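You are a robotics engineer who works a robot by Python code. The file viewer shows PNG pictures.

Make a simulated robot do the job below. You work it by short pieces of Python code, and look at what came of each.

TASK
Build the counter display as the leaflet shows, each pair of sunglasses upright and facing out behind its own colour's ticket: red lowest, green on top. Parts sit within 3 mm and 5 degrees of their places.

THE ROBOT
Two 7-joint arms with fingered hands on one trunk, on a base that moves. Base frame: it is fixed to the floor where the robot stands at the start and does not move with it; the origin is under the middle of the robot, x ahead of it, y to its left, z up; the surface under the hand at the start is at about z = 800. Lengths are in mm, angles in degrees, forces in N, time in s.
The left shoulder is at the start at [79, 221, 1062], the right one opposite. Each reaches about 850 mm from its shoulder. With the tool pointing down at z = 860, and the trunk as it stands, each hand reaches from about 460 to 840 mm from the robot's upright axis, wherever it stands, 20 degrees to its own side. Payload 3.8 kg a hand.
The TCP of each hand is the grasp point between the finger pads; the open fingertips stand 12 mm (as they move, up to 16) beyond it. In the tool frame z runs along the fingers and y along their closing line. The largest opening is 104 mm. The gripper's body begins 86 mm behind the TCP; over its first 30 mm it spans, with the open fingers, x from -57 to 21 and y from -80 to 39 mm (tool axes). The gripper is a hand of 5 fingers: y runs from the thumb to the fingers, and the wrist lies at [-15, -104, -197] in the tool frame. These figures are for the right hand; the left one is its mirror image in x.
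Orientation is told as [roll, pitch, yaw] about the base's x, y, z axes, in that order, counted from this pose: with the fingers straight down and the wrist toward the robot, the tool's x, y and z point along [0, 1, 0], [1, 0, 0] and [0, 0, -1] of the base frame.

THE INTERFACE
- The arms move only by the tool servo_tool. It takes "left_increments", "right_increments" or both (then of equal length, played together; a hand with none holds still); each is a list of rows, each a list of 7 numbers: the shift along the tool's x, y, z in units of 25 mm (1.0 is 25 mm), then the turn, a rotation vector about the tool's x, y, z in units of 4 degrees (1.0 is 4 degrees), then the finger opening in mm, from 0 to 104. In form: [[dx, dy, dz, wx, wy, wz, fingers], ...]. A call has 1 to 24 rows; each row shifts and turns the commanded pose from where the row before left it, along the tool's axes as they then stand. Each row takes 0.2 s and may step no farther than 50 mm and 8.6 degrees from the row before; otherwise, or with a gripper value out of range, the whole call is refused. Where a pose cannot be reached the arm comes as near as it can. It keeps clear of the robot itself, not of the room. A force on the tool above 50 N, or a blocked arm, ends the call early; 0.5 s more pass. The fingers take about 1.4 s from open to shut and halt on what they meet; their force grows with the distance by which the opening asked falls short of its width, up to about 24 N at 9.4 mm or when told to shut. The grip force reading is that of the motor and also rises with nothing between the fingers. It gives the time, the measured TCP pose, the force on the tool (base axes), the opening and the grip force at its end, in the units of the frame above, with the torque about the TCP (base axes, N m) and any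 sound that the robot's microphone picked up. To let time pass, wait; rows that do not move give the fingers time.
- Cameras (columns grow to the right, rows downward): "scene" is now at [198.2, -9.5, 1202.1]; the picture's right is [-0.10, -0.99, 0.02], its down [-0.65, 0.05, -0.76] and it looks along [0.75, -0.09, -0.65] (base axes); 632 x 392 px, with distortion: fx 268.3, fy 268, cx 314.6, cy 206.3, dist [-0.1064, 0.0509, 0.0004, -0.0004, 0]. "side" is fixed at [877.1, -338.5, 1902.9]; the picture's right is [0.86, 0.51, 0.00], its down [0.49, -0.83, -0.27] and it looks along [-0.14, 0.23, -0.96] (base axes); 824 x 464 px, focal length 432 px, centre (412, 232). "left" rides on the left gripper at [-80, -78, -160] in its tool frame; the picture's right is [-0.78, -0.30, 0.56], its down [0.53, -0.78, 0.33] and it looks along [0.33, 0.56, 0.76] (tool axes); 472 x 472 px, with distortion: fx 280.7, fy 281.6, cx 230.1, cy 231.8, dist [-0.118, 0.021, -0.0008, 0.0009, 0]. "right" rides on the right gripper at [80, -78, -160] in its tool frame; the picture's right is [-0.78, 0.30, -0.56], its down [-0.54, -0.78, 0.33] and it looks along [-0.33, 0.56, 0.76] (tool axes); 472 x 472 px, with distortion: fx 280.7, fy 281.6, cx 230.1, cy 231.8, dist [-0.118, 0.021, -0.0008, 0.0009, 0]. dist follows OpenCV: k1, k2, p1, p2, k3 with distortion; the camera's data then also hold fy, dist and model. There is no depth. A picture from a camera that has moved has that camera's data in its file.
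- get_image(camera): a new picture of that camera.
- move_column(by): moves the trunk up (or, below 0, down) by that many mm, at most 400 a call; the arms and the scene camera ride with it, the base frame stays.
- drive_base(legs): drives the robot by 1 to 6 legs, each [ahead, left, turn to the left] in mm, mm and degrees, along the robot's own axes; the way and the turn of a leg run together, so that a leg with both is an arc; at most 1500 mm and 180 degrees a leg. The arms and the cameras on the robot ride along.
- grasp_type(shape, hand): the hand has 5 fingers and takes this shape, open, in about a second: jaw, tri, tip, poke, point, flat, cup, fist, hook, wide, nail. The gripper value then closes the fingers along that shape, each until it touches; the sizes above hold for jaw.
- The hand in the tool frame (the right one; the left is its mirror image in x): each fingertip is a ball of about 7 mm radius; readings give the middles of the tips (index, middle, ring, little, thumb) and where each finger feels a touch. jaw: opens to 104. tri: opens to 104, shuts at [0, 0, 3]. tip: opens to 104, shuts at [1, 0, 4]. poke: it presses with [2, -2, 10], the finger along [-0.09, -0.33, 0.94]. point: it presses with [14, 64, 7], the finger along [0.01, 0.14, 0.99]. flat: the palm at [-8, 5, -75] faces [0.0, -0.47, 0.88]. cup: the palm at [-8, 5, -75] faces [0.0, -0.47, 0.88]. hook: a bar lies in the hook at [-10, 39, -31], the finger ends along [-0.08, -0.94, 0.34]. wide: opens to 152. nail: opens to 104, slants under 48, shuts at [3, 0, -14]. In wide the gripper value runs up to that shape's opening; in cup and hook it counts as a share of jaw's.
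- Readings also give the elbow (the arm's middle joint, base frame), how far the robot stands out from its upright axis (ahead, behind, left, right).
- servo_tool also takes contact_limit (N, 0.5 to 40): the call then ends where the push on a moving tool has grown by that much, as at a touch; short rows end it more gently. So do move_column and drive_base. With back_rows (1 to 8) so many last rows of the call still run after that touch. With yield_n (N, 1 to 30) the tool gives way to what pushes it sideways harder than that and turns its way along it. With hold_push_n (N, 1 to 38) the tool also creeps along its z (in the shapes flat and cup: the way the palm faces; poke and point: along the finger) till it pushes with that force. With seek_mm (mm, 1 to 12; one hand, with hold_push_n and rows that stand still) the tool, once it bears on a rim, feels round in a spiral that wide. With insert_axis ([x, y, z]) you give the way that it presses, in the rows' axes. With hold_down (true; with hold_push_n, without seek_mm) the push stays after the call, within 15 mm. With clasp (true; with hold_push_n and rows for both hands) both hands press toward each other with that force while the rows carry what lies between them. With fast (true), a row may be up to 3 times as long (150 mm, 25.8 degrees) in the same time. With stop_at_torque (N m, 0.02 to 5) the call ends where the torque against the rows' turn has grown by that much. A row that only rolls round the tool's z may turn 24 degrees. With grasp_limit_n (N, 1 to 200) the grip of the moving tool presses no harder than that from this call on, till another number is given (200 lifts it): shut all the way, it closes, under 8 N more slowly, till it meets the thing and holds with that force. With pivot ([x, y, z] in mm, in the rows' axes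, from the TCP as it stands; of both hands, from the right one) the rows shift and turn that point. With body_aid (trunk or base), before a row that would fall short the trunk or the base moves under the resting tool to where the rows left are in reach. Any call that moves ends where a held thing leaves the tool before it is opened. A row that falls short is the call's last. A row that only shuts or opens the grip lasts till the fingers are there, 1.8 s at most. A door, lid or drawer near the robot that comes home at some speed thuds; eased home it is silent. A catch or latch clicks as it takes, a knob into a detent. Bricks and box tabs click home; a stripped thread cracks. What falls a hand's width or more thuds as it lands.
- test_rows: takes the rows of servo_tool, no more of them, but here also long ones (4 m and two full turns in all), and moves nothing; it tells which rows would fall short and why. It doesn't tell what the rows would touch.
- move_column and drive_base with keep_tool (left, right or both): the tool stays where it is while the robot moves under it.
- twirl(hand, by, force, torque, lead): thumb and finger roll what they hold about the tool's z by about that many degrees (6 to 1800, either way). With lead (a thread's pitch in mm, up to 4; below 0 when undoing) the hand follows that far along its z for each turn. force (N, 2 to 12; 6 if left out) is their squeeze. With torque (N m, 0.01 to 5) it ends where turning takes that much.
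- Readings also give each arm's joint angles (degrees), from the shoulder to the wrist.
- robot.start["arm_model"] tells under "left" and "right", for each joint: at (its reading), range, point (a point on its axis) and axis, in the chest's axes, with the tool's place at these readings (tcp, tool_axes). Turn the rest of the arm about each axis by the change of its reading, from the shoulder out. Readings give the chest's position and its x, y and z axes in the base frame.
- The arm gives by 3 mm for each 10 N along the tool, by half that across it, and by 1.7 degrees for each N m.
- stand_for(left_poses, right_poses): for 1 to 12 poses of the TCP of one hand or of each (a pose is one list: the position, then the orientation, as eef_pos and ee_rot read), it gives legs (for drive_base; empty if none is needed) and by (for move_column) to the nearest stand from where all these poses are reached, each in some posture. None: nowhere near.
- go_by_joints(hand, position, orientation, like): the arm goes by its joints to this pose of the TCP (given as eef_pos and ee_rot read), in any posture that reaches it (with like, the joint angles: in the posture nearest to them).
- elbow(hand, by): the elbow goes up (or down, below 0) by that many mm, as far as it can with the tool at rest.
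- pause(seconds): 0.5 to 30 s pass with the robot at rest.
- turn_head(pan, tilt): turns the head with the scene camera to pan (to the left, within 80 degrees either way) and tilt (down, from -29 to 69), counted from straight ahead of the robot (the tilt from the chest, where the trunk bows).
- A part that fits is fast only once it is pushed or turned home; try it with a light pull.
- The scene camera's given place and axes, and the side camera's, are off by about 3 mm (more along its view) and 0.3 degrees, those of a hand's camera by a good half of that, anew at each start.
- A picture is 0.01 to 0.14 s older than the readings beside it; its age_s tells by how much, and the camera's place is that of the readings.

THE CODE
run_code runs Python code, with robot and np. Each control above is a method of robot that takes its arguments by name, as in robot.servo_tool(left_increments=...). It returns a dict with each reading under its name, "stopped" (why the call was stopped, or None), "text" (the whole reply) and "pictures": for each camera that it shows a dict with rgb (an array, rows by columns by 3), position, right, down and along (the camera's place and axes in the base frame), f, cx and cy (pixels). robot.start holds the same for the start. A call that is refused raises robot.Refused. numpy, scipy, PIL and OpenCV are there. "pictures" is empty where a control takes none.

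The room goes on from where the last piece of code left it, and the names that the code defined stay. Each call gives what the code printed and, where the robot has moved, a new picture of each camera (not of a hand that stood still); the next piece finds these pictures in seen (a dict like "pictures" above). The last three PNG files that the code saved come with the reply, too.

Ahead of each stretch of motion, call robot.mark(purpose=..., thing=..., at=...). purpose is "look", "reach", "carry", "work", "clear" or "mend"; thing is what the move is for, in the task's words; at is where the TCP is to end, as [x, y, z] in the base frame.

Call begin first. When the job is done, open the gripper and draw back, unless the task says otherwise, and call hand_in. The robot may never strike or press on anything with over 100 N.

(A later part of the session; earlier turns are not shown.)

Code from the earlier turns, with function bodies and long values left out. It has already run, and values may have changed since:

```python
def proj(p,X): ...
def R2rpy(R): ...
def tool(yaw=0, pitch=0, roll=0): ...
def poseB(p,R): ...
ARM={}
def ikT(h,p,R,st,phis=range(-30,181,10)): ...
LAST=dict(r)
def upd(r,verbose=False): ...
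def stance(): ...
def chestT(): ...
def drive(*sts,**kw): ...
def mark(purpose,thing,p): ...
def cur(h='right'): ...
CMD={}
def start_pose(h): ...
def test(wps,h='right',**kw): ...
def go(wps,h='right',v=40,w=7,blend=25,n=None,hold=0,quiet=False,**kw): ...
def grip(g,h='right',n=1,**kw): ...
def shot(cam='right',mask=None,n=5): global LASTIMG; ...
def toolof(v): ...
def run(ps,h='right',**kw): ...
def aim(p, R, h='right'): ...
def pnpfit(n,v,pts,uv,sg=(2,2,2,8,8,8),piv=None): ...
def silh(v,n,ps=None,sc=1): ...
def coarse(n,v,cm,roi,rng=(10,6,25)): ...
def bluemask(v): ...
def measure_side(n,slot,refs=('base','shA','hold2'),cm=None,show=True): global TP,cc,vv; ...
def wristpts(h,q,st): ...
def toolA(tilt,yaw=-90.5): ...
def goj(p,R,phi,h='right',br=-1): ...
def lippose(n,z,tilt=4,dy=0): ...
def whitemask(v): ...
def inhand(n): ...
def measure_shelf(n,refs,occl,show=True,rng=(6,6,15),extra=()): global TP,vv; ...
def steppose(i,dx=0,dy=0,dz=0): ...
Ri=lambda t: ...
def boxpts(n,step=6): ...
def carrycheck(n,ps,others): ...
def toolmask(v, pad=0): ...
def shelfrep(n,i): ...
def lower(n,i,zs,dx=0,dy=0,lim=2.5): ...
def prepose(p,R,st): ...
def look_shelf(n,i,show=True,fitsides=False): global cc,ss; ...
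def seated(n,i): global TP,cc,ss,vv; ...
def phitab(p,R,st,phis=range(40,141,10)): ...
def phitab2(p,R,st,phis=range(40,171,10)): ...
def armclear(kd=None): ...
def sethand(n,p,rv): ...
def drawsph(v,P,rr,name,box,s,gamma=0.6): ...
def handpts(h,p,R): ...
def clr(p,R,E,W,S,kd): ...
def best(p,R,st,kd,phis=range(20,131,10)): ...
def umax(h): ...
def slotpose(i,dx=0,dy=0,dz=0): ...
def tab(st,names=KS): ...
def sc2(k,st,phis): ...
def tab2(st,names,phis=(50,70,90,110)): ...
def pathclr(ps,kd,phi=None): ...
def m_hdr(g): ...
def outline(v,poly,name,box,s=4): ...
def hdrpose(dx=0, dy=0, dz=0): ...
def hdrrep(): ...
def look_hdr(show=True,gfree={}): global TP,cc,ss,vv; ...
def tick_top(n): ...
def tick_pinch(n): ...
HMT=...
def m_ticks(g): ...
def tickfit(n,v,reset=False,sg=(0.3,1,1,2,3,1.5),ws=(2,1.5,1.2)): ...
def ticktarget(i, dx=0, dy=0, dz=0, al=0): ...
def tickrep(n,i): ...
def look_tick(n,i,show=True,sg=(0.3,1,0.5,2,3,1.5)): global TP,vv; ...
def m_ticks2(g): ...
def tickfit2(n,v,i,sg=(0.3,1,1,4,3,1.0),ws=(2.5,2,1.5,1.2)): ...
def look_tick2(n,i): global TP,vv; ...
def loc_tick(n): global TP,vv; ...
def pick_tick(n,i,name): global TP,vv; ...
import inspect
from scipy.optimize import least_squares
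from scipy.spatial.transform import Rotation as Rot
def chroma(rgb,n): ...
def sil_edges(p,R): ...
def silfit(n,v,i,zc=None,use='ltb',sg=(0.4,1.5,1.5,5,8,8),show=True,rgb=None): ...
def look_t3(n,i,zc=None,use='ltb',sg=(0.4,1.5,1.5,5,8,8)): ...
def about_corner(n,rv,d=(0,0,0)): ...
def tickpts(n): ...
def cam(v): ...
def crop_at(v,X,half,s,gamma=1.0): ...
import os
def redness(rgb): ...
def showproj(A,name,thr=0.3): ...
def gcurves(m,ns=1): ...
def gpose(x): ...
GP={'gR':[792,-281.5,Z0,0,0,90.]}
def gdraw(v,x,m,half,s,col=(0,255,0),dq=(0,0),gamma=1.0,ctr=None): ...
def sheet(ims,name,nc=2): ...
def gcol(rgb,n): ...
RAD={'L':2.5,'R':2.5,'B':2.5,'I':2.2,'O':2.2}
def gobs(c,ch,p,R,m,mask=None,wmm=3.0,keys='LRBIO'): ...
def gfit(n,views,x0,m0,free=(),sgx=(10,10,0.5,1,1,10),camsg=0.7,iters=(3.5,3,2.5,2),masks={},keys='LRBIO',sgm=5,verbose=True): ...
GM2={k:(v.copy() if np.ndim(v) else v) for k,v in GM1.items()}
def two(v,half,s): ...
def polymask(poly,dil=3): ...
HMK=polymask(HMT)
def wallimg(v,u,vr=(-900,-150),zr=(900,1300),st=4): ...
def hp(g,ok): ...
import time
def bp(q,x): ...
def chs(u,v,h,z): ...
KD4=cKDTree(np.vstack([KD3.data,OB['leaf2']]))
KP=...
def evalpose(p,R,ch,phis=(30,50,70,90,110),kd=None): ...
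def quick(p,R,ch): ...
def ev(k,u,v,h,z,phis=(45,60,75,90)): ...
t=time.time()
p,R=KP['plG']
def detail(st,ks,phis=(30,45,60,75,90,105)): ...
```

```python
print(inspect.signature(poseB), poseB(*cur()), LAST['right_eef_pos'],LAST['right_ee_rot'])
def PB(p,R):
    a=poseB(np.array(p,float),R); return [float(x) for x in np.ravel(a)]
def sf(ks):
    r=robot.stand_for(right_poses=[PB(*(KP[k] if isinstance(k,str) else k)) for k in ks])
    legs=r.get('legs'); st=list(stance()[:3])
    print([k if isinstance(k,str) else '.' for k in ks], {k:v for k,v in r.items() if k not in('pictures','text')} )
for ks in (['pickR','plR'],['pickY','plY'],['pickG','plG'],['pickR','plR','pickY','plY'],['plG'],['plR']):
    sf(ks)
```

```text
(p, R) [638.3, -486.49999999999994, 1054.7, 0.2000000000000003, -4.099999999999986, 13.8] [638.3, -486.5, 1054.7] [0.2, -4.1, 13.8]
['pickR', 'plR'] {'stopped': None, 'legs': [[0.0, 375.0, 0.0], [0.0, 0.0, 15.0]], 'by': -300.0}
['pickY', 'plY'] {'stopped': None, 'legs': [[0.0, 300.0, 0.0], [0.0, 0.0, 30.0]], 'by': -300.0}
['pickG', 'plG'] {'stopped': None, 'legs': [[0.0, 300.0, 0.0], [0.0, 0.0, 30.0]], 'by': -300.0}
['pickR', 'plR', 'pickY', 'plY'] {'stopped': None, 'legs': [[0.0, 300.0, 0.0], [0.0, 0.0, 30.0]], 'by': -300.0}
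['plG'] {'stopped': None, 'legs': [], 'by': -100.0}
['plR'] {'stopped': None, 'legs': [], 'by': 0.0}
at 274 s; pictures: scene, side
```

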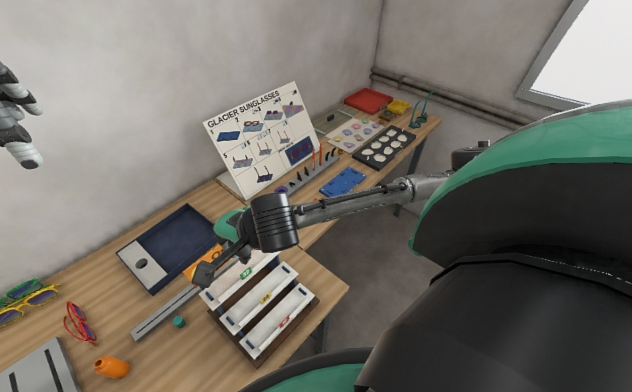

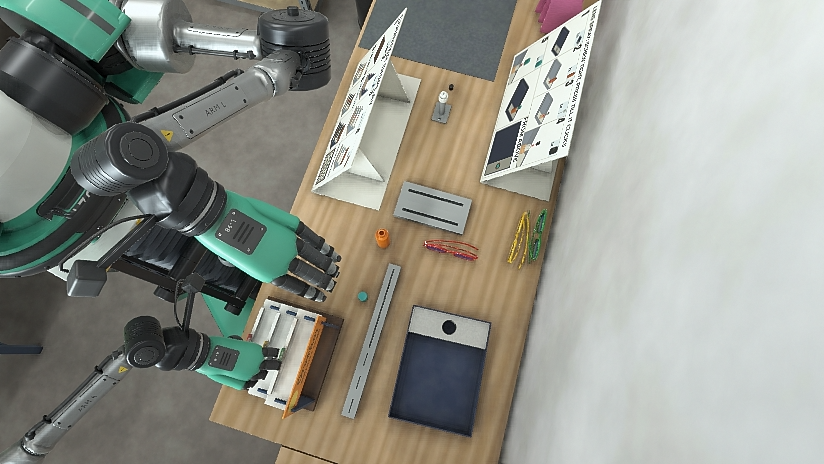

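```python
detail((122,-160,22,1275),('pickR','plR','plY'))
detail((122,-160,22,1378),(cur(),([767,-282,1000],tool(90.8,0)),([767,-282,960],tool(90.8,0))))
for a in (0.25,0.5,0.75): detail((160-38*a+60*a*(1-a),-458+298*a,-10+32*a,1378),(cur(),))
mark('reach','red sunglasses',np.array([767,-282,960.]))
r=drive((122,-160,22,0),keep_tool='right')
print(r['text'][:900] if r else LAST['text'][:900])
print(cur()[0],chestT()[0])
```

```text
== (122, -160, 22, 1275) S [ 223. -359. 1275.]
   pickR 608 [(30, 33, 106), (45, 34, 100), (60, 34, 98), (75, 34, 100), (90, 34, 106), (105, 24, 114)] [[50, 37, -42, 36, 94, -72, -89], [55, 40, -60, 36, 108, -68, -90]]
   plR 328 [(30, 9, 217), (45, 12, 221), (60, 11, 226)] [[-54, -5, 64, 128, 67, -57, -34]]
   plY 321 [(30, 14, 216), (45, 14, 220), (60, 11, 224)] [[-55, 8, 66, 129, 64, -60, -18]]
== (122, -160, 22, 1378) S [ 211. -364. 1378.]
    354 [(30, 21, 260), (45, 21, 264), (60, 13, 268)] [[-52, 20, 64, 122, 63, -60, -13]]
    601 [(30, 29, 183), (45, 34, 184), (60, 39, 191), (75, 39, 201), (90, 39, 211), (105, 25, 222)] [[54, 39, -43, 41, 93, -76, -83], [60, 43, -61, 41, 108, -71, -84]]
    614 [(30, 27, 183), (45, 27, 183), (60, 27, 185), (75, 27, 189), (90, 27, 194), (105, 23, 201)] [[55, 34, -45, 30, 95, -73, -91], [59, 37, -62, 30, 109, -70, -92]]
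== (161.75, -383.5, -2.0, 1378) S [ 160. -606. 1378.]
    266 [] []
== (156.0, -309.0, 6.0, 1378) S [ 185. -530. 1378.]
    266 [] []
== (142.75, -234.5, 14.0, 1378) S [ 202. -449. 1378.]
    297 [(30, 9, 262), (45, 9, 265), (60, 9, 269)] [[-52, 26, 49, 134, 49, -59, 4]]
legs [[ -7. 304.  32.]] stopped None stance [ 116.9 -166.8   21.4    0. ]
time_s: 280.6
left_eef_pos: [481.1, 145.5, 1366.8]
left_ee_rot: [0.0, 0.1, 35.3]
left_ft_force: [-0.9, -0.2, 0.3]
left_wrist_torque: [-0.03, 0.01, 0.0]
left_finger_gap: 103.5
left_grasp_force: 0.1
left_shape: jaw
left_fingertips: [[-5.5, 57.3, 2.9], [10.4, 58.6, 4.3], [28.0, 59.3, 0.6], [43.1, 57.8, -19.5], [0.2, -59.1, 1.7]]
left_joint angles: [86.0, 25.1, -53.5, 111.2, 58.6, -115.1, 66.7]
left_elbow: [200.7, 292.9, 1380.0]
right_eef_pos: [637.6, -501.4, 1054.1]
right_ee_rot: [0.4, -4.1, 12.7]
right_ft_force: [0.6, 0.7, 0.8]
right_wrist_torque: [0.0, 0.0, 0.01]
right_finger_gap: 10.6
right_grasp_force: 0.0
right_shape: tri
right_fingertips: [[8.1, 12.5, 4.1], [-8.8, 12.8, 3.5], [-25.3, -6.8, -55.5], [-36.4, -8.2, -62.2], [-0.1, -14.4, 3.5]]
right_joint angles: [49.6, 133.2, -101.8, 121.2, 1.1, -3.1, 98.2]
right_elbow: [312.6, -581.0, 1490.8]
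trunk travel left (down, up): [-450.0, 7.0]
r
[ 499.6 -639.  1054.1] [  89.6 -179.7 1379. ]
at 281 s; pictures: scene, right, left, side
```

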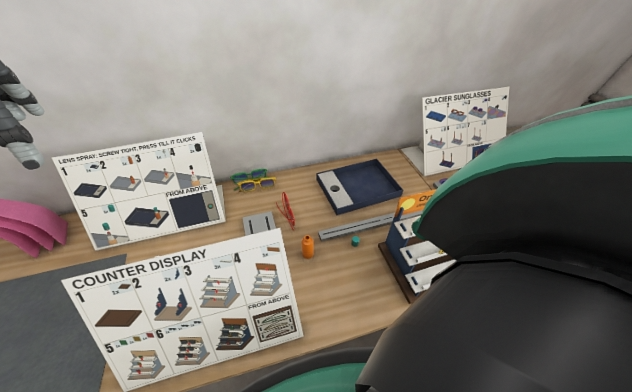

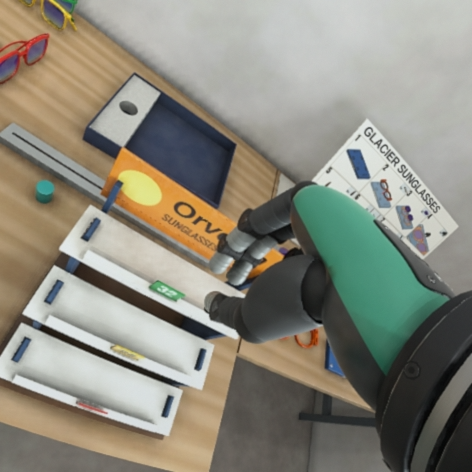

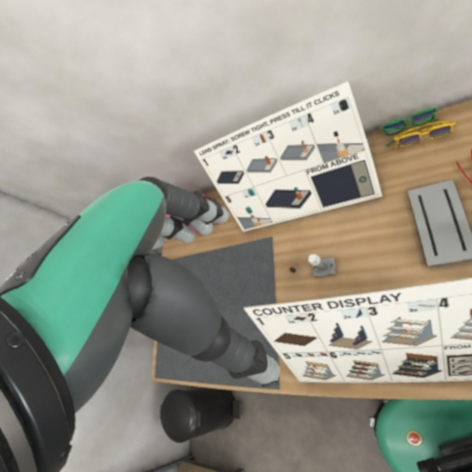

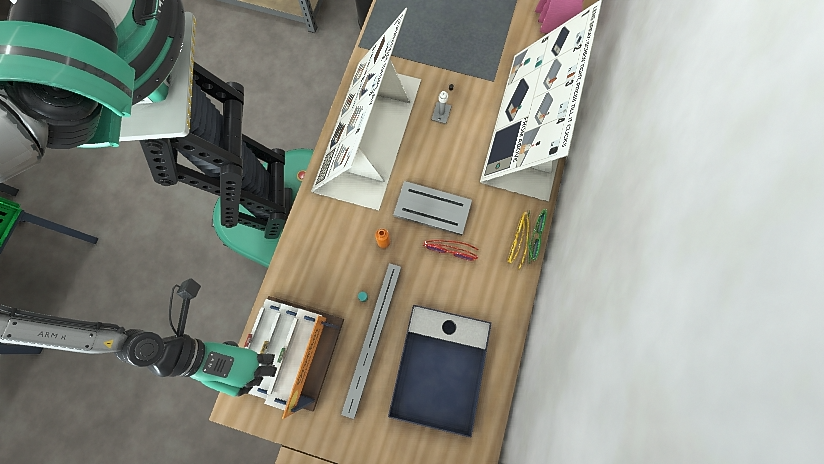

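```python
st=stance()
def allik(p,R,ch,phis=range(30,181,15),mn=3):
    for x_ in ikT('right',np.array(p,float),R,ch,phis=list(phis)):
        if x_[2]>=mn: print('   ',x_[0],np.round(x_[1]).astype(int).tolist(),round(x_[2]),'E',np.round(x_[3]).astype(int).tolist())
print('now'); allik(*cur(),chestT(),range(90,181,15))
for z in (1280,):
    ch=chs(*st[:3],z)
    for k in ('pickR','plR'): print(k,z); allik(*KP[k],ch)
print('above red'); allik([767,-282,1000],tool(90.8,0),chestT())
wps=[(np.array([560,-560,1085.]),tool(15,2),12),(np.array([700,-380,1060.]),tool(65,0),12),(np.array([767,-282,1000.]),tool(90.8,0),12)]
ps=test(wps,v=42,blend=60)
```

```text
now
    105 [86, 142, -114, 121, 74, -25, 7] 5 E [84, -637, 1384]
    120 [69, 137, -109, 121, -108, 13, -161] 10 E [117, -643, 1440]
    120 [69, 137, -109, 121, 72, -13, 19] 10 E [117, -643, 1440]
    135 [50, 133, -102, 121, 6, -3, 94] 14 E [162, -639, 1489]
    150 [30, 131, -93, 121, 109, 12, -1] 16 E [215, -625, 1526]
    165 [9, 132, -84, 121, 106, 24, 11] 15 E [272, -601, 1550]
    165 [9, 132, -84, 121, -74, -24, -169] 3 E [272, -601, 1550]
    180 [-10, 134, -76, 121, 108, 36, 18] 13 E [330, -569, 1558]
    180 [-10, 134, -76, 121, -72, -36, -162] 10 E [330, -569, 1558]
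pickR 1280
    30 [50, 26, -15, 28, -114, 79, 86] 26 E [467, -398, 1133]
    30 [50, 26, -15, 28, 66, -79, -94] 26 E [467, -398, 1133]
    45 [52, 29, -30, 28, -100, 75, 87] 26 E [469, -408, 1139]
    45 [52, 29, -30, 28, 80, -75, -93] 26 E [469, -408, 1139]
    60 [55, 32, -46, 28, -85, 72, 87] 26 E [472, -415, 1148]
    60 [55, 32, -46, 28, 95, -72, -93] 26 E [472, -415, 1148]
    75 [58, 35, -62, 28, -70, 69, 87] 26 E [476, -420, 1158]
    75 [58, 35, -62, 28, 110, -69, -93] 26 E [476, -420, 1158]
    90 [63, 36, -79, 28, -55, 66, 85] 26 E [481, -421, 1169]
    90 [63, 36, -79, 28, 125, -66, -95] 26 E [481, -421, 1169]
    105 [67, 36, -96, 28, -39, 63, 82] 26 E [485, -420, 1179]
    105 [67, 36, -96, 28, 141, -63, -98] 23 E [485, -420, 1179]
    120 [72, 35, -114, 28, -23, 62, 79] 26 E [490, -416, 1189]
    120 [72, 35, -114, 28, 157, -62, -101] 7 E [490, -416, 1189]
    135 [76, 33, -130, 28, -7, 61, 76] 17 E [494, -408, 1198]
plR 1280
    30 [-28, -14, 77, 128, -126, 78, 134] 9 E [79, -376, 1020]
    30 [-28, -14, 77, 128, 54, -78, -46] 9 E [79, -376, 1020]
    45 [-41, -10, 69, 128, -120, 67, 142] 13 E [34, -415, 1054]
    45 [-41, -10, 69, 128, 60, -67, -38] 13 E [34, -415, 1054]
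    60 [-54, -4, 62, 128, -116, 56, 148] 12 E [4, -458, 1098]
    60 [-54, -4, 62, 128, 64, -56, -32] 12 E [4, -458, 1098]
    135 [65, 142, -127, 128, 135, 8, -57] 5 E [98, -627, 1354]
    135 [65, 142, -127, 128, -45, -8, 123] 5 E [98, -627, 1354]
    150 [49, 134, -122, 128, 112, 19, -25] 13 E [158, -634, 1388]
    150 [49, 134, -122, 128, -68, -19, 155] 13 E [158, -634, 1388]
    165 [30, 128, -112, 128, 110, 31, -14] 16 E [223, -631, 1410]
    165 [30, 128, -112, 128, -70, -31, 166] 6 E [223, -631, 1410]
    180 [7, 124, -98, 128, 112, 43, -7] 16 E [290, -616, 1417]
above red
    30 [49, 28, -13, 39, -115, 85, 95] 30 E [457, -415, 1231]
    30 [49, 28, -13, 39, 65, -85, -85] 30 E [457, -415, 1231]
    45 [51, 33, -28, 39, -101, 80, 96] 35 E [460, -431, 1243]
    45 [51, 33, -28, 39, 79, -80, -84] 35 E [460, -431, 1243]
    60 [55, 38, -45, 39, -86, 76, 96] 37 E [465, -443, 1258]
    60 [55, 38, -45, 39, 94, -76, -84] 37 E [465, -443, 1258]
    75 [61, 41, -62, 39, -72, 71, 95] 37 E [470, -451, 1275]
    75 [61, 41, -62, 39, 108, -71, -85] 37 E [470, -451, 1275]
    90 [68, 43, -81, 39, -57, 67, 93] 37 E [476, -454, 1294]
    90 [68, 43, -81, 39, 123, -67, -87] 37 E [476, -454, 1294]
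    105 [75, 43, -100, 39, -41, 63, 90] 37 E [482, -451, 1313]
    105 [75, 43, -100, 39, 139, -63, -90] 25 E [482, -451, 1313]
    120 [81, 41, -118, 39, -25, 60, 85] 29 E [488, -444, 1330]
    120 [81, 41, -118, 39, 155, -60, -95] 9 E [488, -444, 1330]
    135 [87, 38, -136, 39, -8, 59, 80] 11 E [493, -432, 1345]
15 rows: every row is in reach
at 281 s; pictures: scene, side
```

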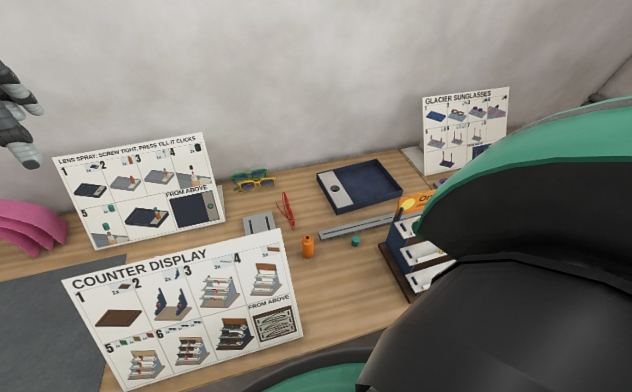

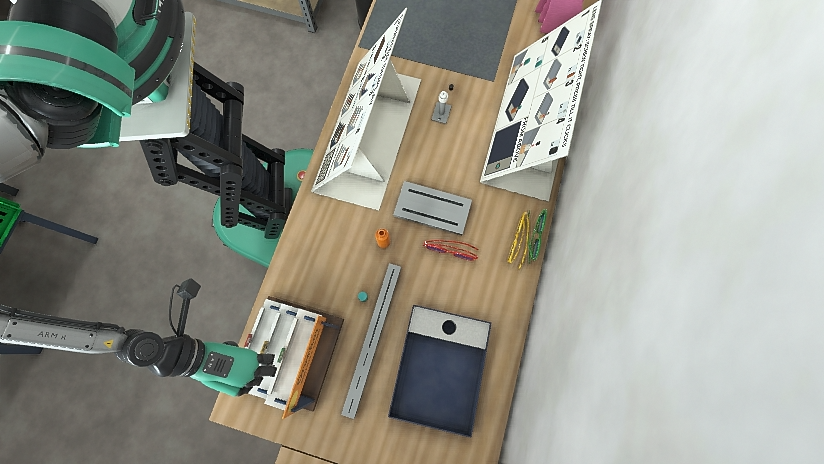

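```python
print([ (p.round().tolist()) for p,R,g in ps])
mark('reach','red sunglasses',np.array([767,-282,1000.]))
r=go(wps,v=42,blend=60)
vR5=shot('right',HMT,5)
```

```text
[[511.0, -625.0, 1060.0], [531.0, -597.0, 1070.0], [555.0, -567.0, 1080.0], [576.0, -539.0, 1081.0], [596.0, -514.0, 1079.0], [616.0, -488.0, 1075.0], [635.0, -463.0, 1072.0], [655.0, -438.0, 1068.0], [675.0, -412.0, 1064.0], [694.0, -387.0, 1059.0], [713.0, -361.0, 1048.0], [731.0, -334.0, 1032.0], [750.0, -307.0, 1016.0], [762.0, -290.0, 1005.0], [767.0, -282.0, 1000.0]]
t 284.9 stop None | p [ 764.6 -283.5  999.8] rpy [ 0.1  0.1 91.1] F [0.  0.2 0.3] T [-0.03, -0.03, 0.01] gap 10.6 gf 0.0 q [52, 36, -36, 41, -94, 78, 97] E [ 461. -443. 1247.]
   > right joints allow a turn about the tool's z of: [50.0, -10.0]
   > stops so far: 1
at 285 s; pictures: scene, right, side
```

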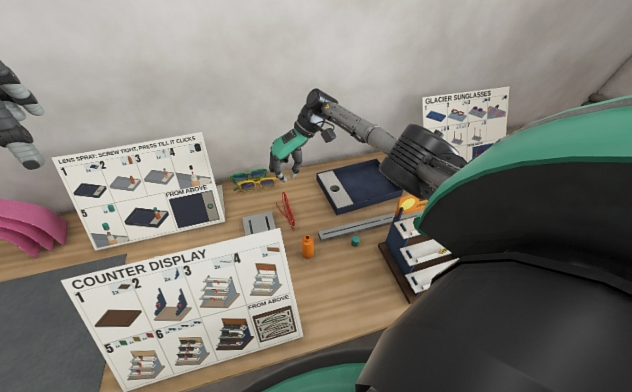

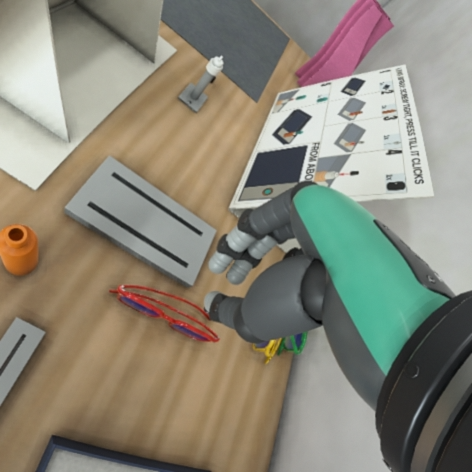

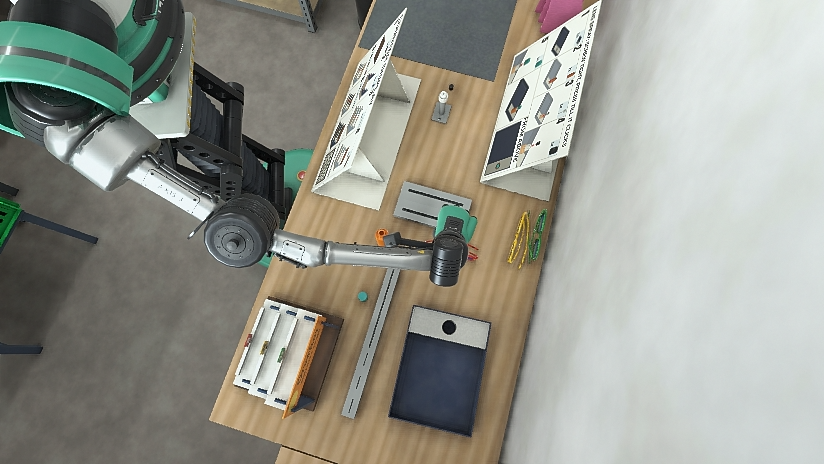

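```python
mark('reach','red sunglasses',np.array([766,-283,895.]))
r=robot.move_column(by=-105); upd(r); CMD.pop('right',None); print(r['stopped'],cur()[0],chestT()[0],r['right_joint angles'])
print([k for k in r if 'leant' in k or 'stopped' in k])
vR6=shot('right',HMT,8)
x,_,dq=gfit('gR',[vR5,vR6],GP['gR'],GM2,sgx=(10,10,3,0.3,0.3,5),camsg=0.3,masks={0:HMK,1:HMK},iters=(6,4,3,2.5))
sheet([gdraw(vR6,x,GM2,(110,80),5),gdraw(vR5,x,GM2,(70,50),8)],'a.png')
```

```text
None [ 766.4 -281.   894.8] [  99.9 -175.4 1276. ] [55.5, 42.0, -48.7, 46.2, -82.2, 73.4, 99.0]
['stopped']
gR obs [77, 42] rms 0.22 pose [791.45, -282.01, 803.75, 0.04, -0.24, 90.89] sd [0.62, 0.44, 1.19, 0.29, 0.28, 0.16] dq [[0.4, 0.1], [-0.2, -0.1]]
at 287 s; pictures: scene, right, left, side
```

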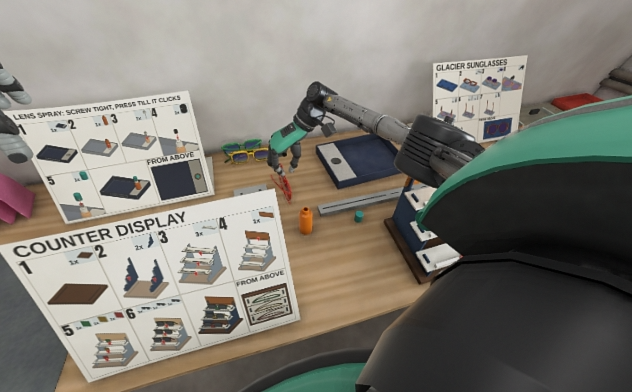

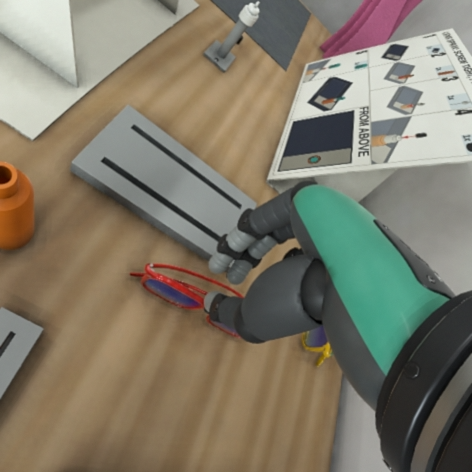

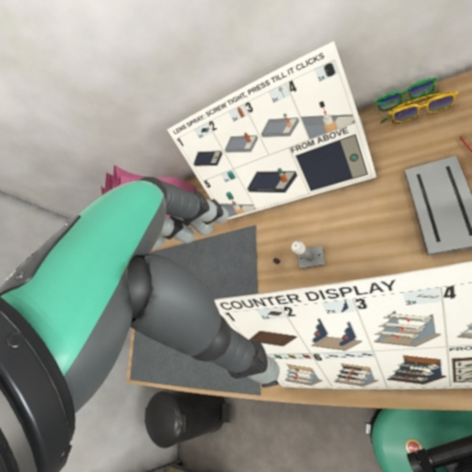

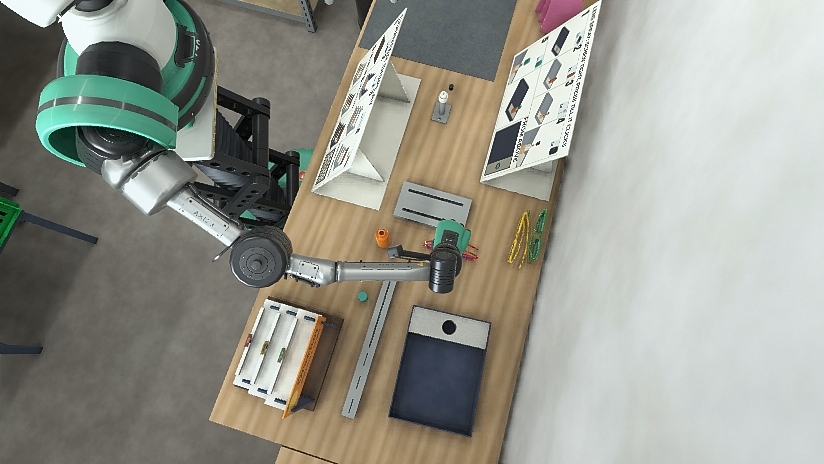

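```python
print(os.getcwd())
xR=x.copy()
def handfine(g):
    # capsules in tool frame (a,b,r) for the tri shape at opening g
    f=g/2+7.2; d=(g-11)/2
    caps=[]
    for xx in (8.3,-8.7):
        pts=[(xx,f,3.7),(xx,25+d*0.9,-6),(xx,39+d*0.7,-29),(xx,28,-79)]
        for a,b,r in zip(pts,pts[1:],(7.2,8.2,10)): caps.append((np.array(a,float),np.array(b,float),r))
    pts=[(0,-f,3.5),(1,-21-d*0.9,-13),(3,-34-d*0.6,-51),(5,-26,-92)]
    for a,b,r in zip(pts,pts[1:],(7.5,10,17)): caps.append((np.array(a,float),np.array(b,float),r))
    caps.append((np.array([-25,-7,-56.]),np.array([-25,22,-45.]),9)); caps.append((np.array([-37,-8,-63.]),np.array([-40,18,-55.]),9))
    return caps
def segd(P,a,b):
    t=np.clip((P-a)@(b-a)/((b-a)@(b-a)),0,1); return np.linalg.norm(P-(a+t[:,None]*(b-a)),axis=1)
def gclear(pg,Rg,p,R,g,m=None,keys='IO'):
    m=GM2 if m is None else m; C=gcurves(m,3); out={}
    for k in keys:
        X=(C[k]@Rg.T+pg-p)@R; out[k]=round(min((segd(X,a,b).min()-r-RAD[k]) for a,b,r in handfine(g)),1)
    return out
pg,Rg=gpose(xR)
for yy in (22,25,28):
  for zz in (43,45,47):
    p=pg+Rg@np.array([0,yy,zz]); R=Rg@tool(0,0)
    print(yy,zz,'open10',gclear(pg,Rg,p,R,10,keys='IOL'),'shut',gclear(pg,Rg,p,R,3,keys='IOL'))
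print({k:np.round(v,1).tolist() for k,v in GM2.items()})
sheet([gdraw(vR6,xR,GM2,(80,60),6),gdraw(vR5,xR,GM2,(60,45),8)],'c.png')
```

```text
/workdir/runs/start0
22 43 open10 {'I': np.float64(5.5), 'O': np.float64(0.6), 'L': np.float64(2.7)} shut {'I': np.float64(6.4), 'O': np.float64(2.6), 'L': np.float64(-0.7)}
22 45 open10 {'I': np.float64(7.3), 'O': np.float64(2.1), 'L': np.float64(2.6)} shut {'I': np.float64(8.2), 'O': np.float64(4.1), 'L': np.float64(-0.9)}
22 47 open10 {'I': np.float64(9.2), 'O': np.float64(3.6), 'L': np.float64(2.5)} shut {'I': np.float64(10.0), 'O': np.float64(5.6), 'L': np.float64(-1.0)}
25 43 open10 {'I': np.float64(6.3), 'O': np.float64(-0.3), 'L': np.float64(3.3)} shut {'I': np.float64(7.3), 'O': np.float64(1.6), 'L': np.float64(0.1)}
25 45 open10 {'I': np.float64(8.2), 'O': np.float64(1.2), 'L': np.float64(2.9)} shut {'I': np.float64(9.1), 'O': np.float64(3.1), 'L': np.float64(-0.5)}
25 47 open10 {'I': np.float64(10.1), 'O': np.float64(2.6), 'L': np.float64(2.6)} shut {'I': np.float64(10.9), 'O': np.float64(4.6), 'L': np.float64(-0.9)}
28 43 open10 {'I': np.float64(7.2), 'O': np.float64(-1.3), 'L': np.float64(4.0)} shut {'I': np.float64(8.1), 'O': np.float64(0.6), 'L': np.float64(1.0)}
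28 45 open10 {'I': np.float64(9.1), 'O': np.float64(0.2), 'L': np.float64(3.3)} shut {'I': np.float64(9.9), 'O': np.float64(2.2), 'L': np.float64(0.1)}
28 47 open10 {'I': np.float64(11.0), 'O': np.float64(1.7), 'L': np.float64(2.8)} shut {'I': np.float64(11.7), 'O': np.float64(3.6), 'L': np.float64(-0.6)}
{'yc': 36.2, 'zc': 23.7, 'a': 26.7, 'b': 24.0, 'n': 3.1, 'tl': -0.0, 'wr': 0.1, 'tp': 0.1, 'zb': 35.1, 'hy': 68.0, 'hx': 4.6, 'hz': 40.4, 'ix': [11.9, 14.1, 14.5, 14.6, 11.3, 4.8], 'iz': [35.7, 31.0, 27.5, 20.8, 15.0, 1.6], 'iy': 70.0, 'ox': [17.0, 23.9, 29.8, 33.8, 35.1, 33.9], 'oz': [36.3, 31.6, 26.0, 21.2, 13.5, 0.7], 'oy': -68.0}
at 287 s; pictures: c.png
```

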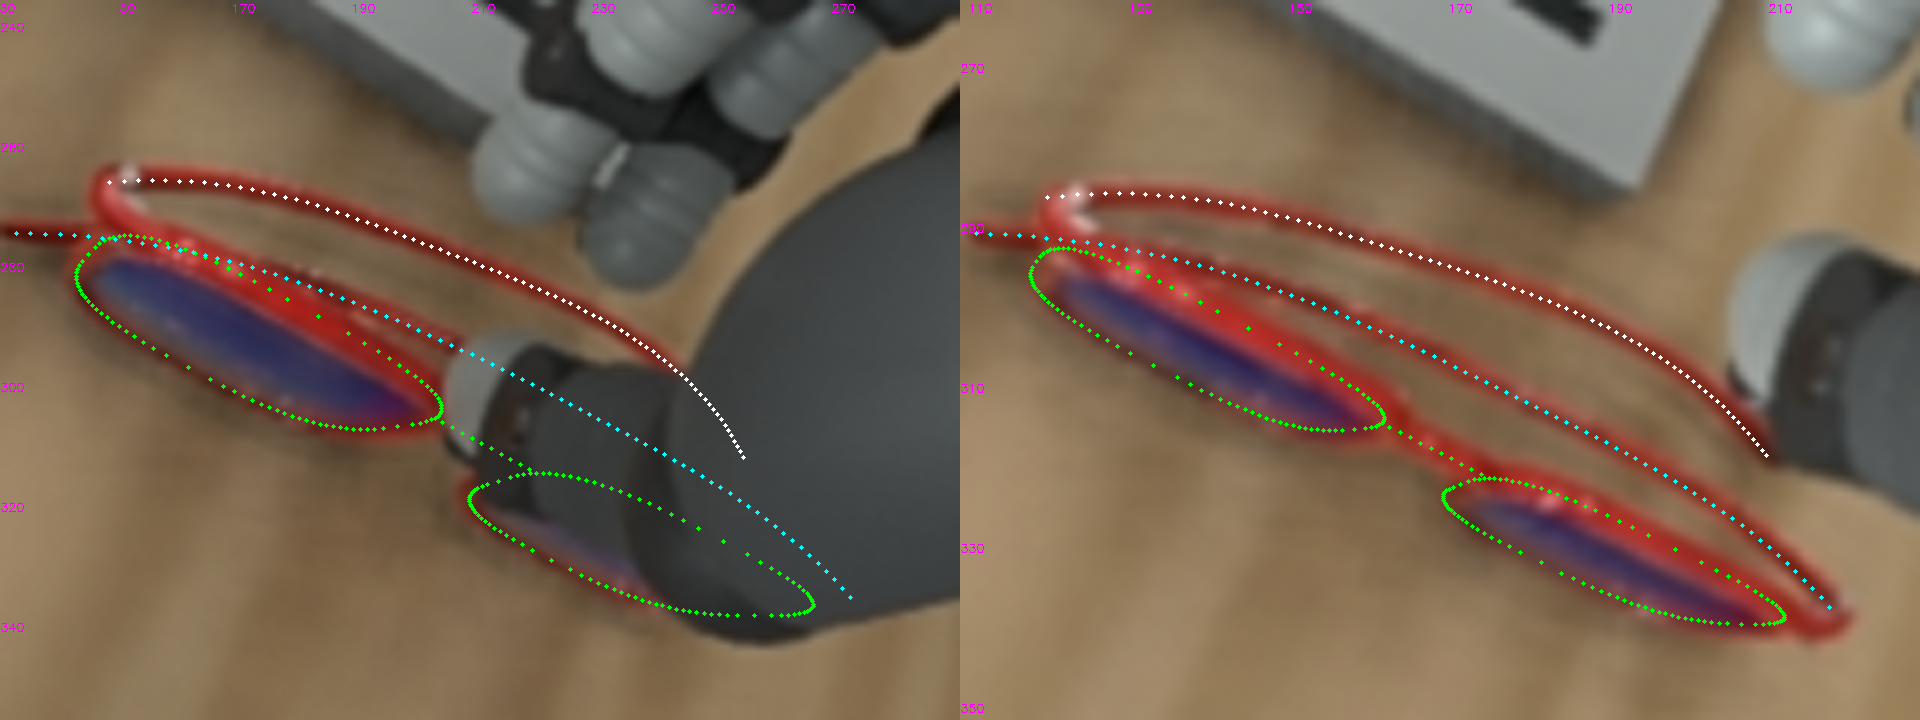

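```python
GP['gR']=xR
def gpinch(x,y=25,z=44.5,dx=-0.5,yaw=0,lean=0):
    pg,Rg=gpose([x[0],x[1],x[2],0,0,x[5]]); return pg+Rg@np.array([dx,y,z]),Rg@tool(yaw,lean)
pp,Rp=gpinch(xR); print(pp,R2rpy(Rp))
mark('reach','red sunglasses',pp)
wps=[(pp+[0,0,21],Rp,12)]
r=go(wps,v=15)
vR7=shot('right',HMT,8)
x,_,dq=gfit('gR',[vR7],xR,GM2,sgx=(10,10,1.0,0.3,0.3,1),camsg=0.05,masks={0:HMK},iters=(4,3,2.5))
print(gpinch(x)[0],toolof(vR7)[0],cur()[0])
sheet([gdraw(vR7,x,GM2,(80,60),8)],'c.png',nc=1)
```

```text
[ 766.5 -282.9  848.3] [ 0.   0.  90.9]
t 287.9 stop None | p [ 766.9 -282.8  868.1] rpy [ 0.1  0.1 90.9] F [-0.8 -0.5 -1.1] T [-0.02, -0.03, 0.01] gap 10.6 gf 0.0 q [55, 39, -49, 40, -82, 72, 95] E [ 472. -449. 1144.]
   > right joints allow a turn about the tool's z of: [50.0, -10.0]
   > stops so far: 1
gR obs [26] rms 0.15 pose [791.78, -282.71, 803.92, 0.05, -0.18, 90.43] sd [0.58, 0.39, 0.89, 0.3, 0.28, 0.38] dq [[0.0, 0.0]]
[ 766.8 -283.4  848.4] [ 766.6 -281.1  868.4] [ 766.9 -282.8  868.1]
at 288 s; pictures: scene, right, side, c.png
```

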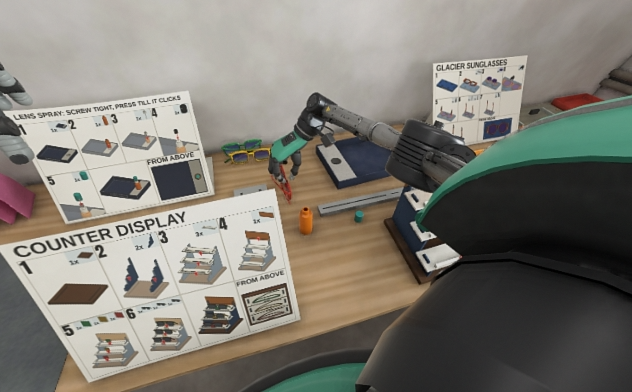

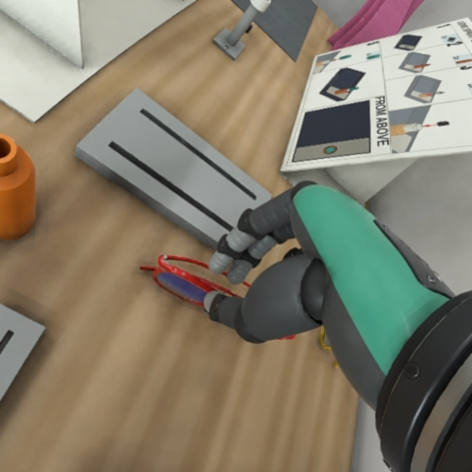

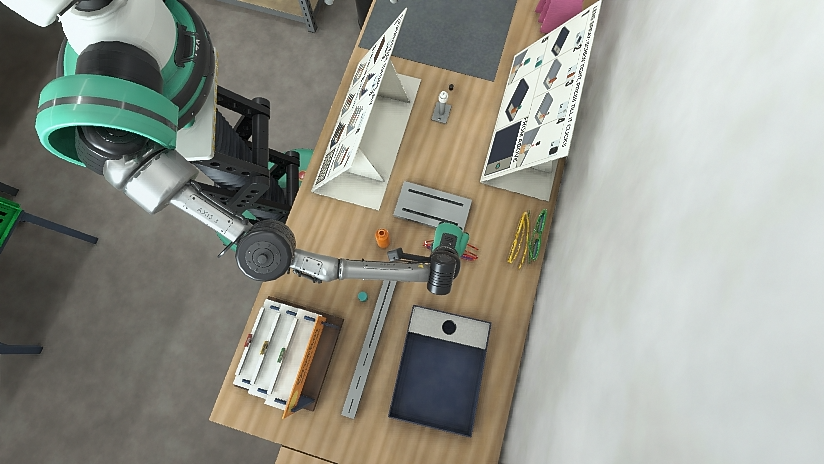

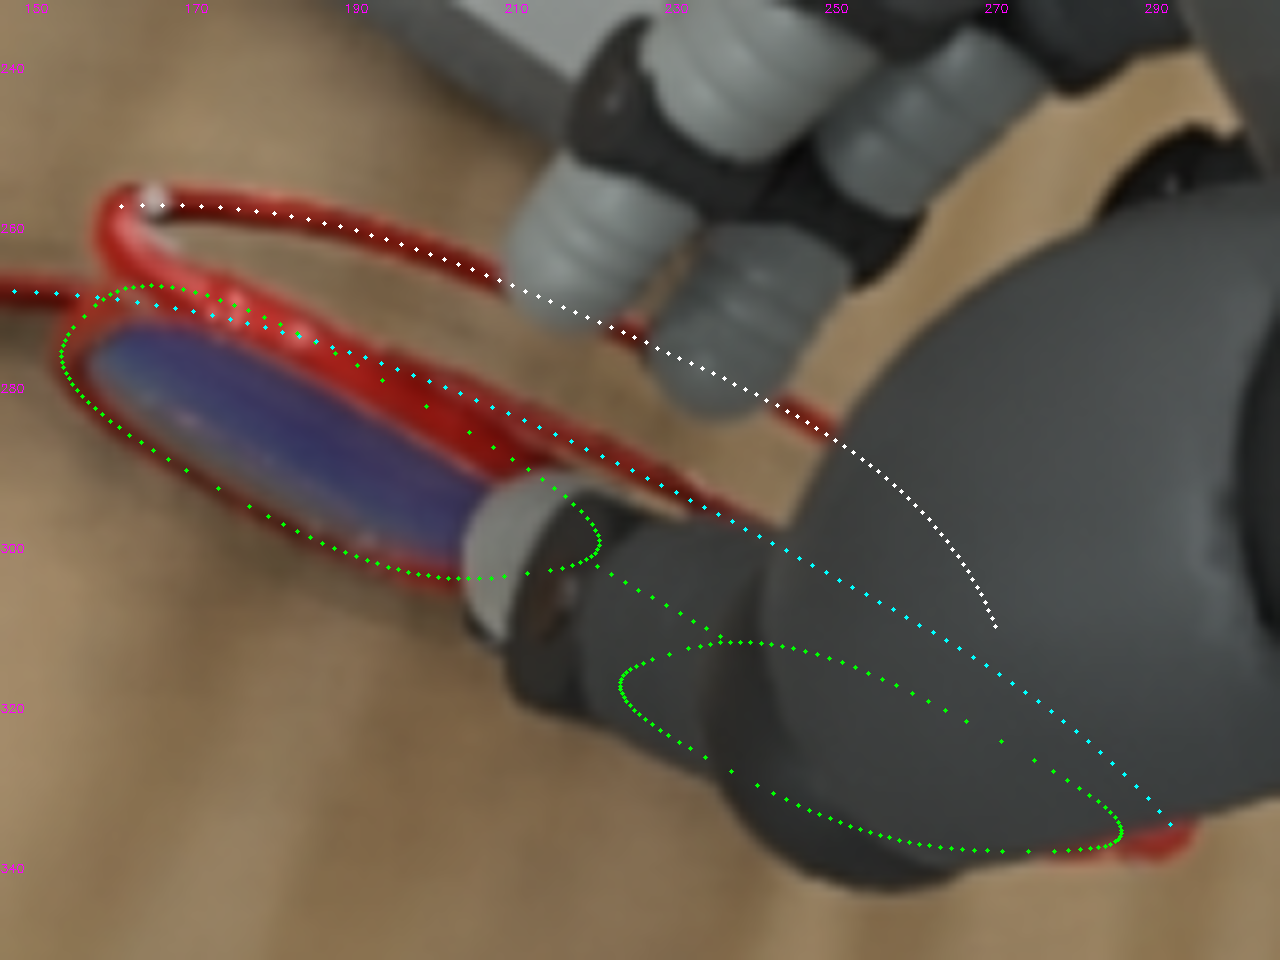

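```python
xR2=x.copy()
p0,R0=start_pose('right'); d=gpinch(xR2)[0]-toolof(vR7)[0]; d[1]*=0.85; print(d)
r=go([(p0+[d[0],d[1],-6],R0,12),(p0+d,R0,12)],v=6,blend=2,contact_limit=3)
vR8=shot('right',HMT,8)
x,_,dq=gfit('gR',[vR8],xR2,GM2,sgx=(10,10,1.0,0.3,0.3,1),camsg=0.05,masks={0:HMK},iters=(4,3,2.5))
tp=toolof(vR8); pg,Rg=gpose(x); print('tool in glasses',Rg.T@(tp[0]-pg))
sheet([gdraw(vR8,x,GM2,(80,60),8)],'c.png',nc=1)
```

```text
[  0.1  -2.  -19.9]
t 289.3 stop None | p [ 766.6 -286.3  847.5] rpy [ 0.1  0.1 90.8] F [ 0.2 -0.1 -0.1] T [-0.04, -0.03, -0.03] gap 10.6 gf 0.1 q [55, 37, -49, 35, -82, 71, 91] E [ 470. -431. 1142.]
   > right joints allow a turn about the tool's z of: [50.0, 0.0]
   > stops so far: 1
gR obs [17] rms 0.2 pose [791.75, -284.09, 803.6, 0.1, -0.35, 90.28] sd [0.57, 0.57, 1.03, 0.3, 0.33, 0.56] dq [[-0.0, -0.0]]
tool in glasses [-1.9 26.5 44.6]
at 289 s; pictures: scene, right, side, c.png
```

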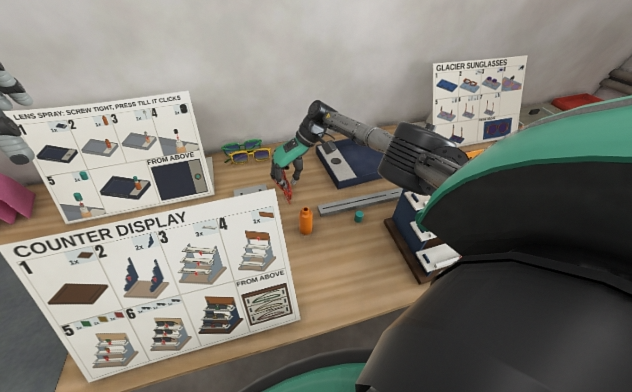

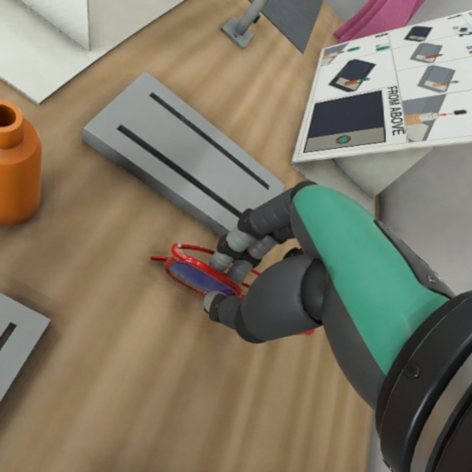

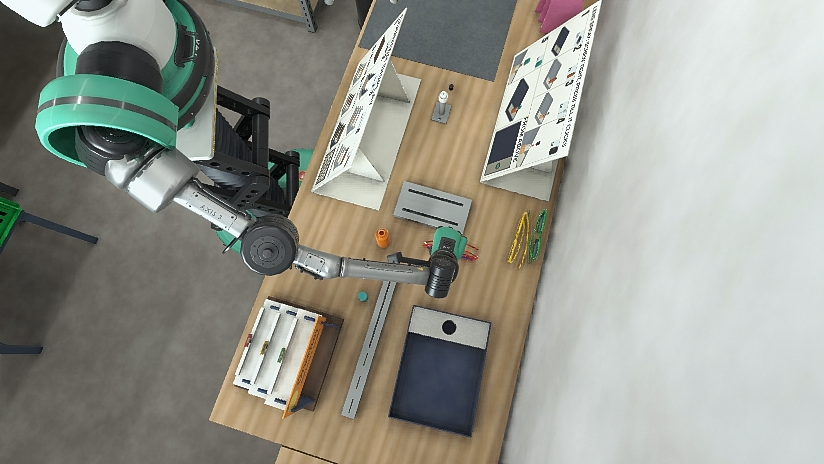

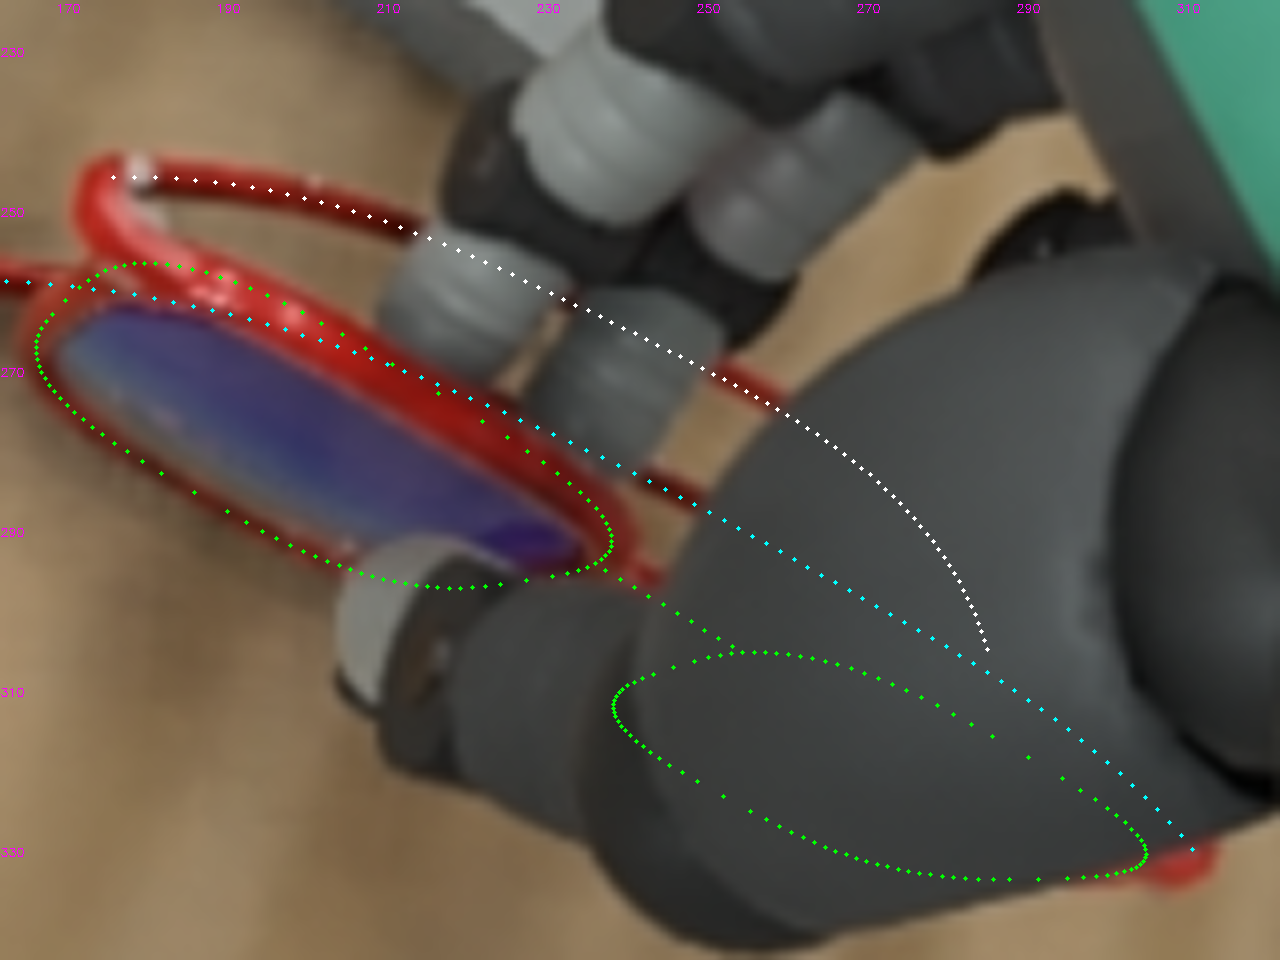

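```python
xR3=x.copy()
r=grip(0,n=3,grasp_limit_n=8)
mark('carry','red sunglasses',np.array([409,-604,900.]))
p0,R0=start_pose('right')
r=go([(p0+[0,0,25],R0,0)],v=10)
GH={}
def gattach(n,x,tp):
    pg,Rg=gpose(x); GH[n]=(tp[1].T@(pg-tp[0]),tp[1].T@Rg)
def gfollow(n,tp):
    a,b=GH[n]; R=tp[1]@b; return np.r_[tp[0]+tp[1]@a,Rot.from_matrix(R).as_euler('xyz',degrees=True)]
def ginhand(n):
    a,b=GH[n]; return 'tool in glasses',(-b.T@a).round(1).tolist(),'rot',Rot.from_matrix(tool(0,0)@b).as_euler('xyz',degrees=True).round(1).tolist()
gattach('gR',xR3,(tp[0]+tp[1]@np.array([0,1.9,0]),tp[1]))
def glook(n,v=None,sg=(1,1,1,4,4,4),m=None,name='c.png',tp=None):
    v=shot('right',HMT,8) if v is None else v; m=GM2 if m is None else m
    tp=toolof(v) if tp is None else tp; x0=gfollow(n,tp)
    x,_,dq=gfit2(n,v,x0,m,tp,sg)
    gattach(n,x,tp); print(ginhand(n))
    sheet([gdraw(v,x,m,(90,65),7)],name,nc=1); return x,v
def gfit2(n,v,x0,m,tp,sg,iters=(4,3,2.5,2.5)):
    c=cam(v); ch=gcol(c['rgb'],n); p0,R0=gpose(x0); piv=R0.T@(tp[0]+tp[1]@np.array([0,0,3.5])-p0)
    def pose(z):
        R=R0@Rot.from_rotvec(np.radians(z[3:])).as_matrix(); return p0+R0@(piv+z[:3])-R@piv,R
    z=np.zeros(6); C=gcurves(m)
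    for w in iters:
        o=gobs(c,ch,*pose(z),m,HMK,w)
        X=np.array([C[k][i] for k,i,_,_ in o]); Q=np.array([a[2] for a in o]); Nn=np.array([a[3] for a in o])
        def res(z):
            p,R=pose(z); return np.r_[((proj(c,X@R.T+p)-Q)*Nn).sum(1)/0.5,z/np.array(sg)]
        sol=least_squares(res,z,loss='soft_l1'); z=sol.x
    p,R=pose(z); x=np.r_[p,Rot.from_matrix(R).as_euler('xyz',degrees=True)]
    print(n,'obs',len(o),''.join(sorted(set(a[0] for a in o))),'rms',round(0.5*np.sqrt(np.mean(sol.fun[:len(o)]**2)),2),'pose',x.round(1).tolist(),'sd',np.sqrt(np.diag(np.linalg.inv(sol.jac.T@sol.jac))).round(1).tolist())
    return x,m,None
x,vR9=glook('gR')
```

```text
t 290.6 stop None | p [ 765.2 -285.3  847.8] rpy [ 0.   0.1 90.8] F [ 0.3 -0.9 -0.2] T [-0.0, 0.03, -0.02] gap 0.0 gf 7.9 q [55, 37, -49, 35, -82, 71, 91] E [ 470. -431. 1142.]
   > right_mean force: [-0.13, 0.06, 0.09]
   > right_touch: [[8.3, 3.1, 2.7], [-9.8, 2.5, 1.7], -, -, [0.2, -1.5, 2.1]]
   > right joints allow a turn about the tool's z of: [50.0, 0.0]
   > stops so far: 1
   tips [[9.6, 7.4, 4.5], [-8.0, 7.0, 3.2], [-25.3, -7.6, -61.0], [-35.6, -9.3, -66.8], [-0.6, -6.6, 3.0]]
t 291.8 stop None | p [ 767.2 -285.6  873.5] rpy [ 0.1  0.2 90.8] F [ 0.4 -0.1  0.2] T [-0.03, 0.01, 0.0] gap 0.0 gf 7.8 q [55, 40, -49, 42, -82, 72, 96] E [ 471. -452. 1146.]
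   > right_touch: [[8.0, 2.6, 1.9], [-10.0, 3.0, 3.2], -, -, [-0.1, -1.5, 2.5]]
   > right joints allow a turn about the tool's z of: [50.0, -10.0]
   > stops so far: 1
gR obs 18 ILO rms 0.12 pose [787.0, -283.6, 826.1, 6.3, -1.0, 91.4] sd [0.5, 0.8, 0.9, 1.8, 0.6, 0.7]
('tool in glasses', [-0.0, 26.7, 44.6], 'rot', [6.2, -1.2, 0.5])
at 292 s; pictures: scene, right, side, c.png
```

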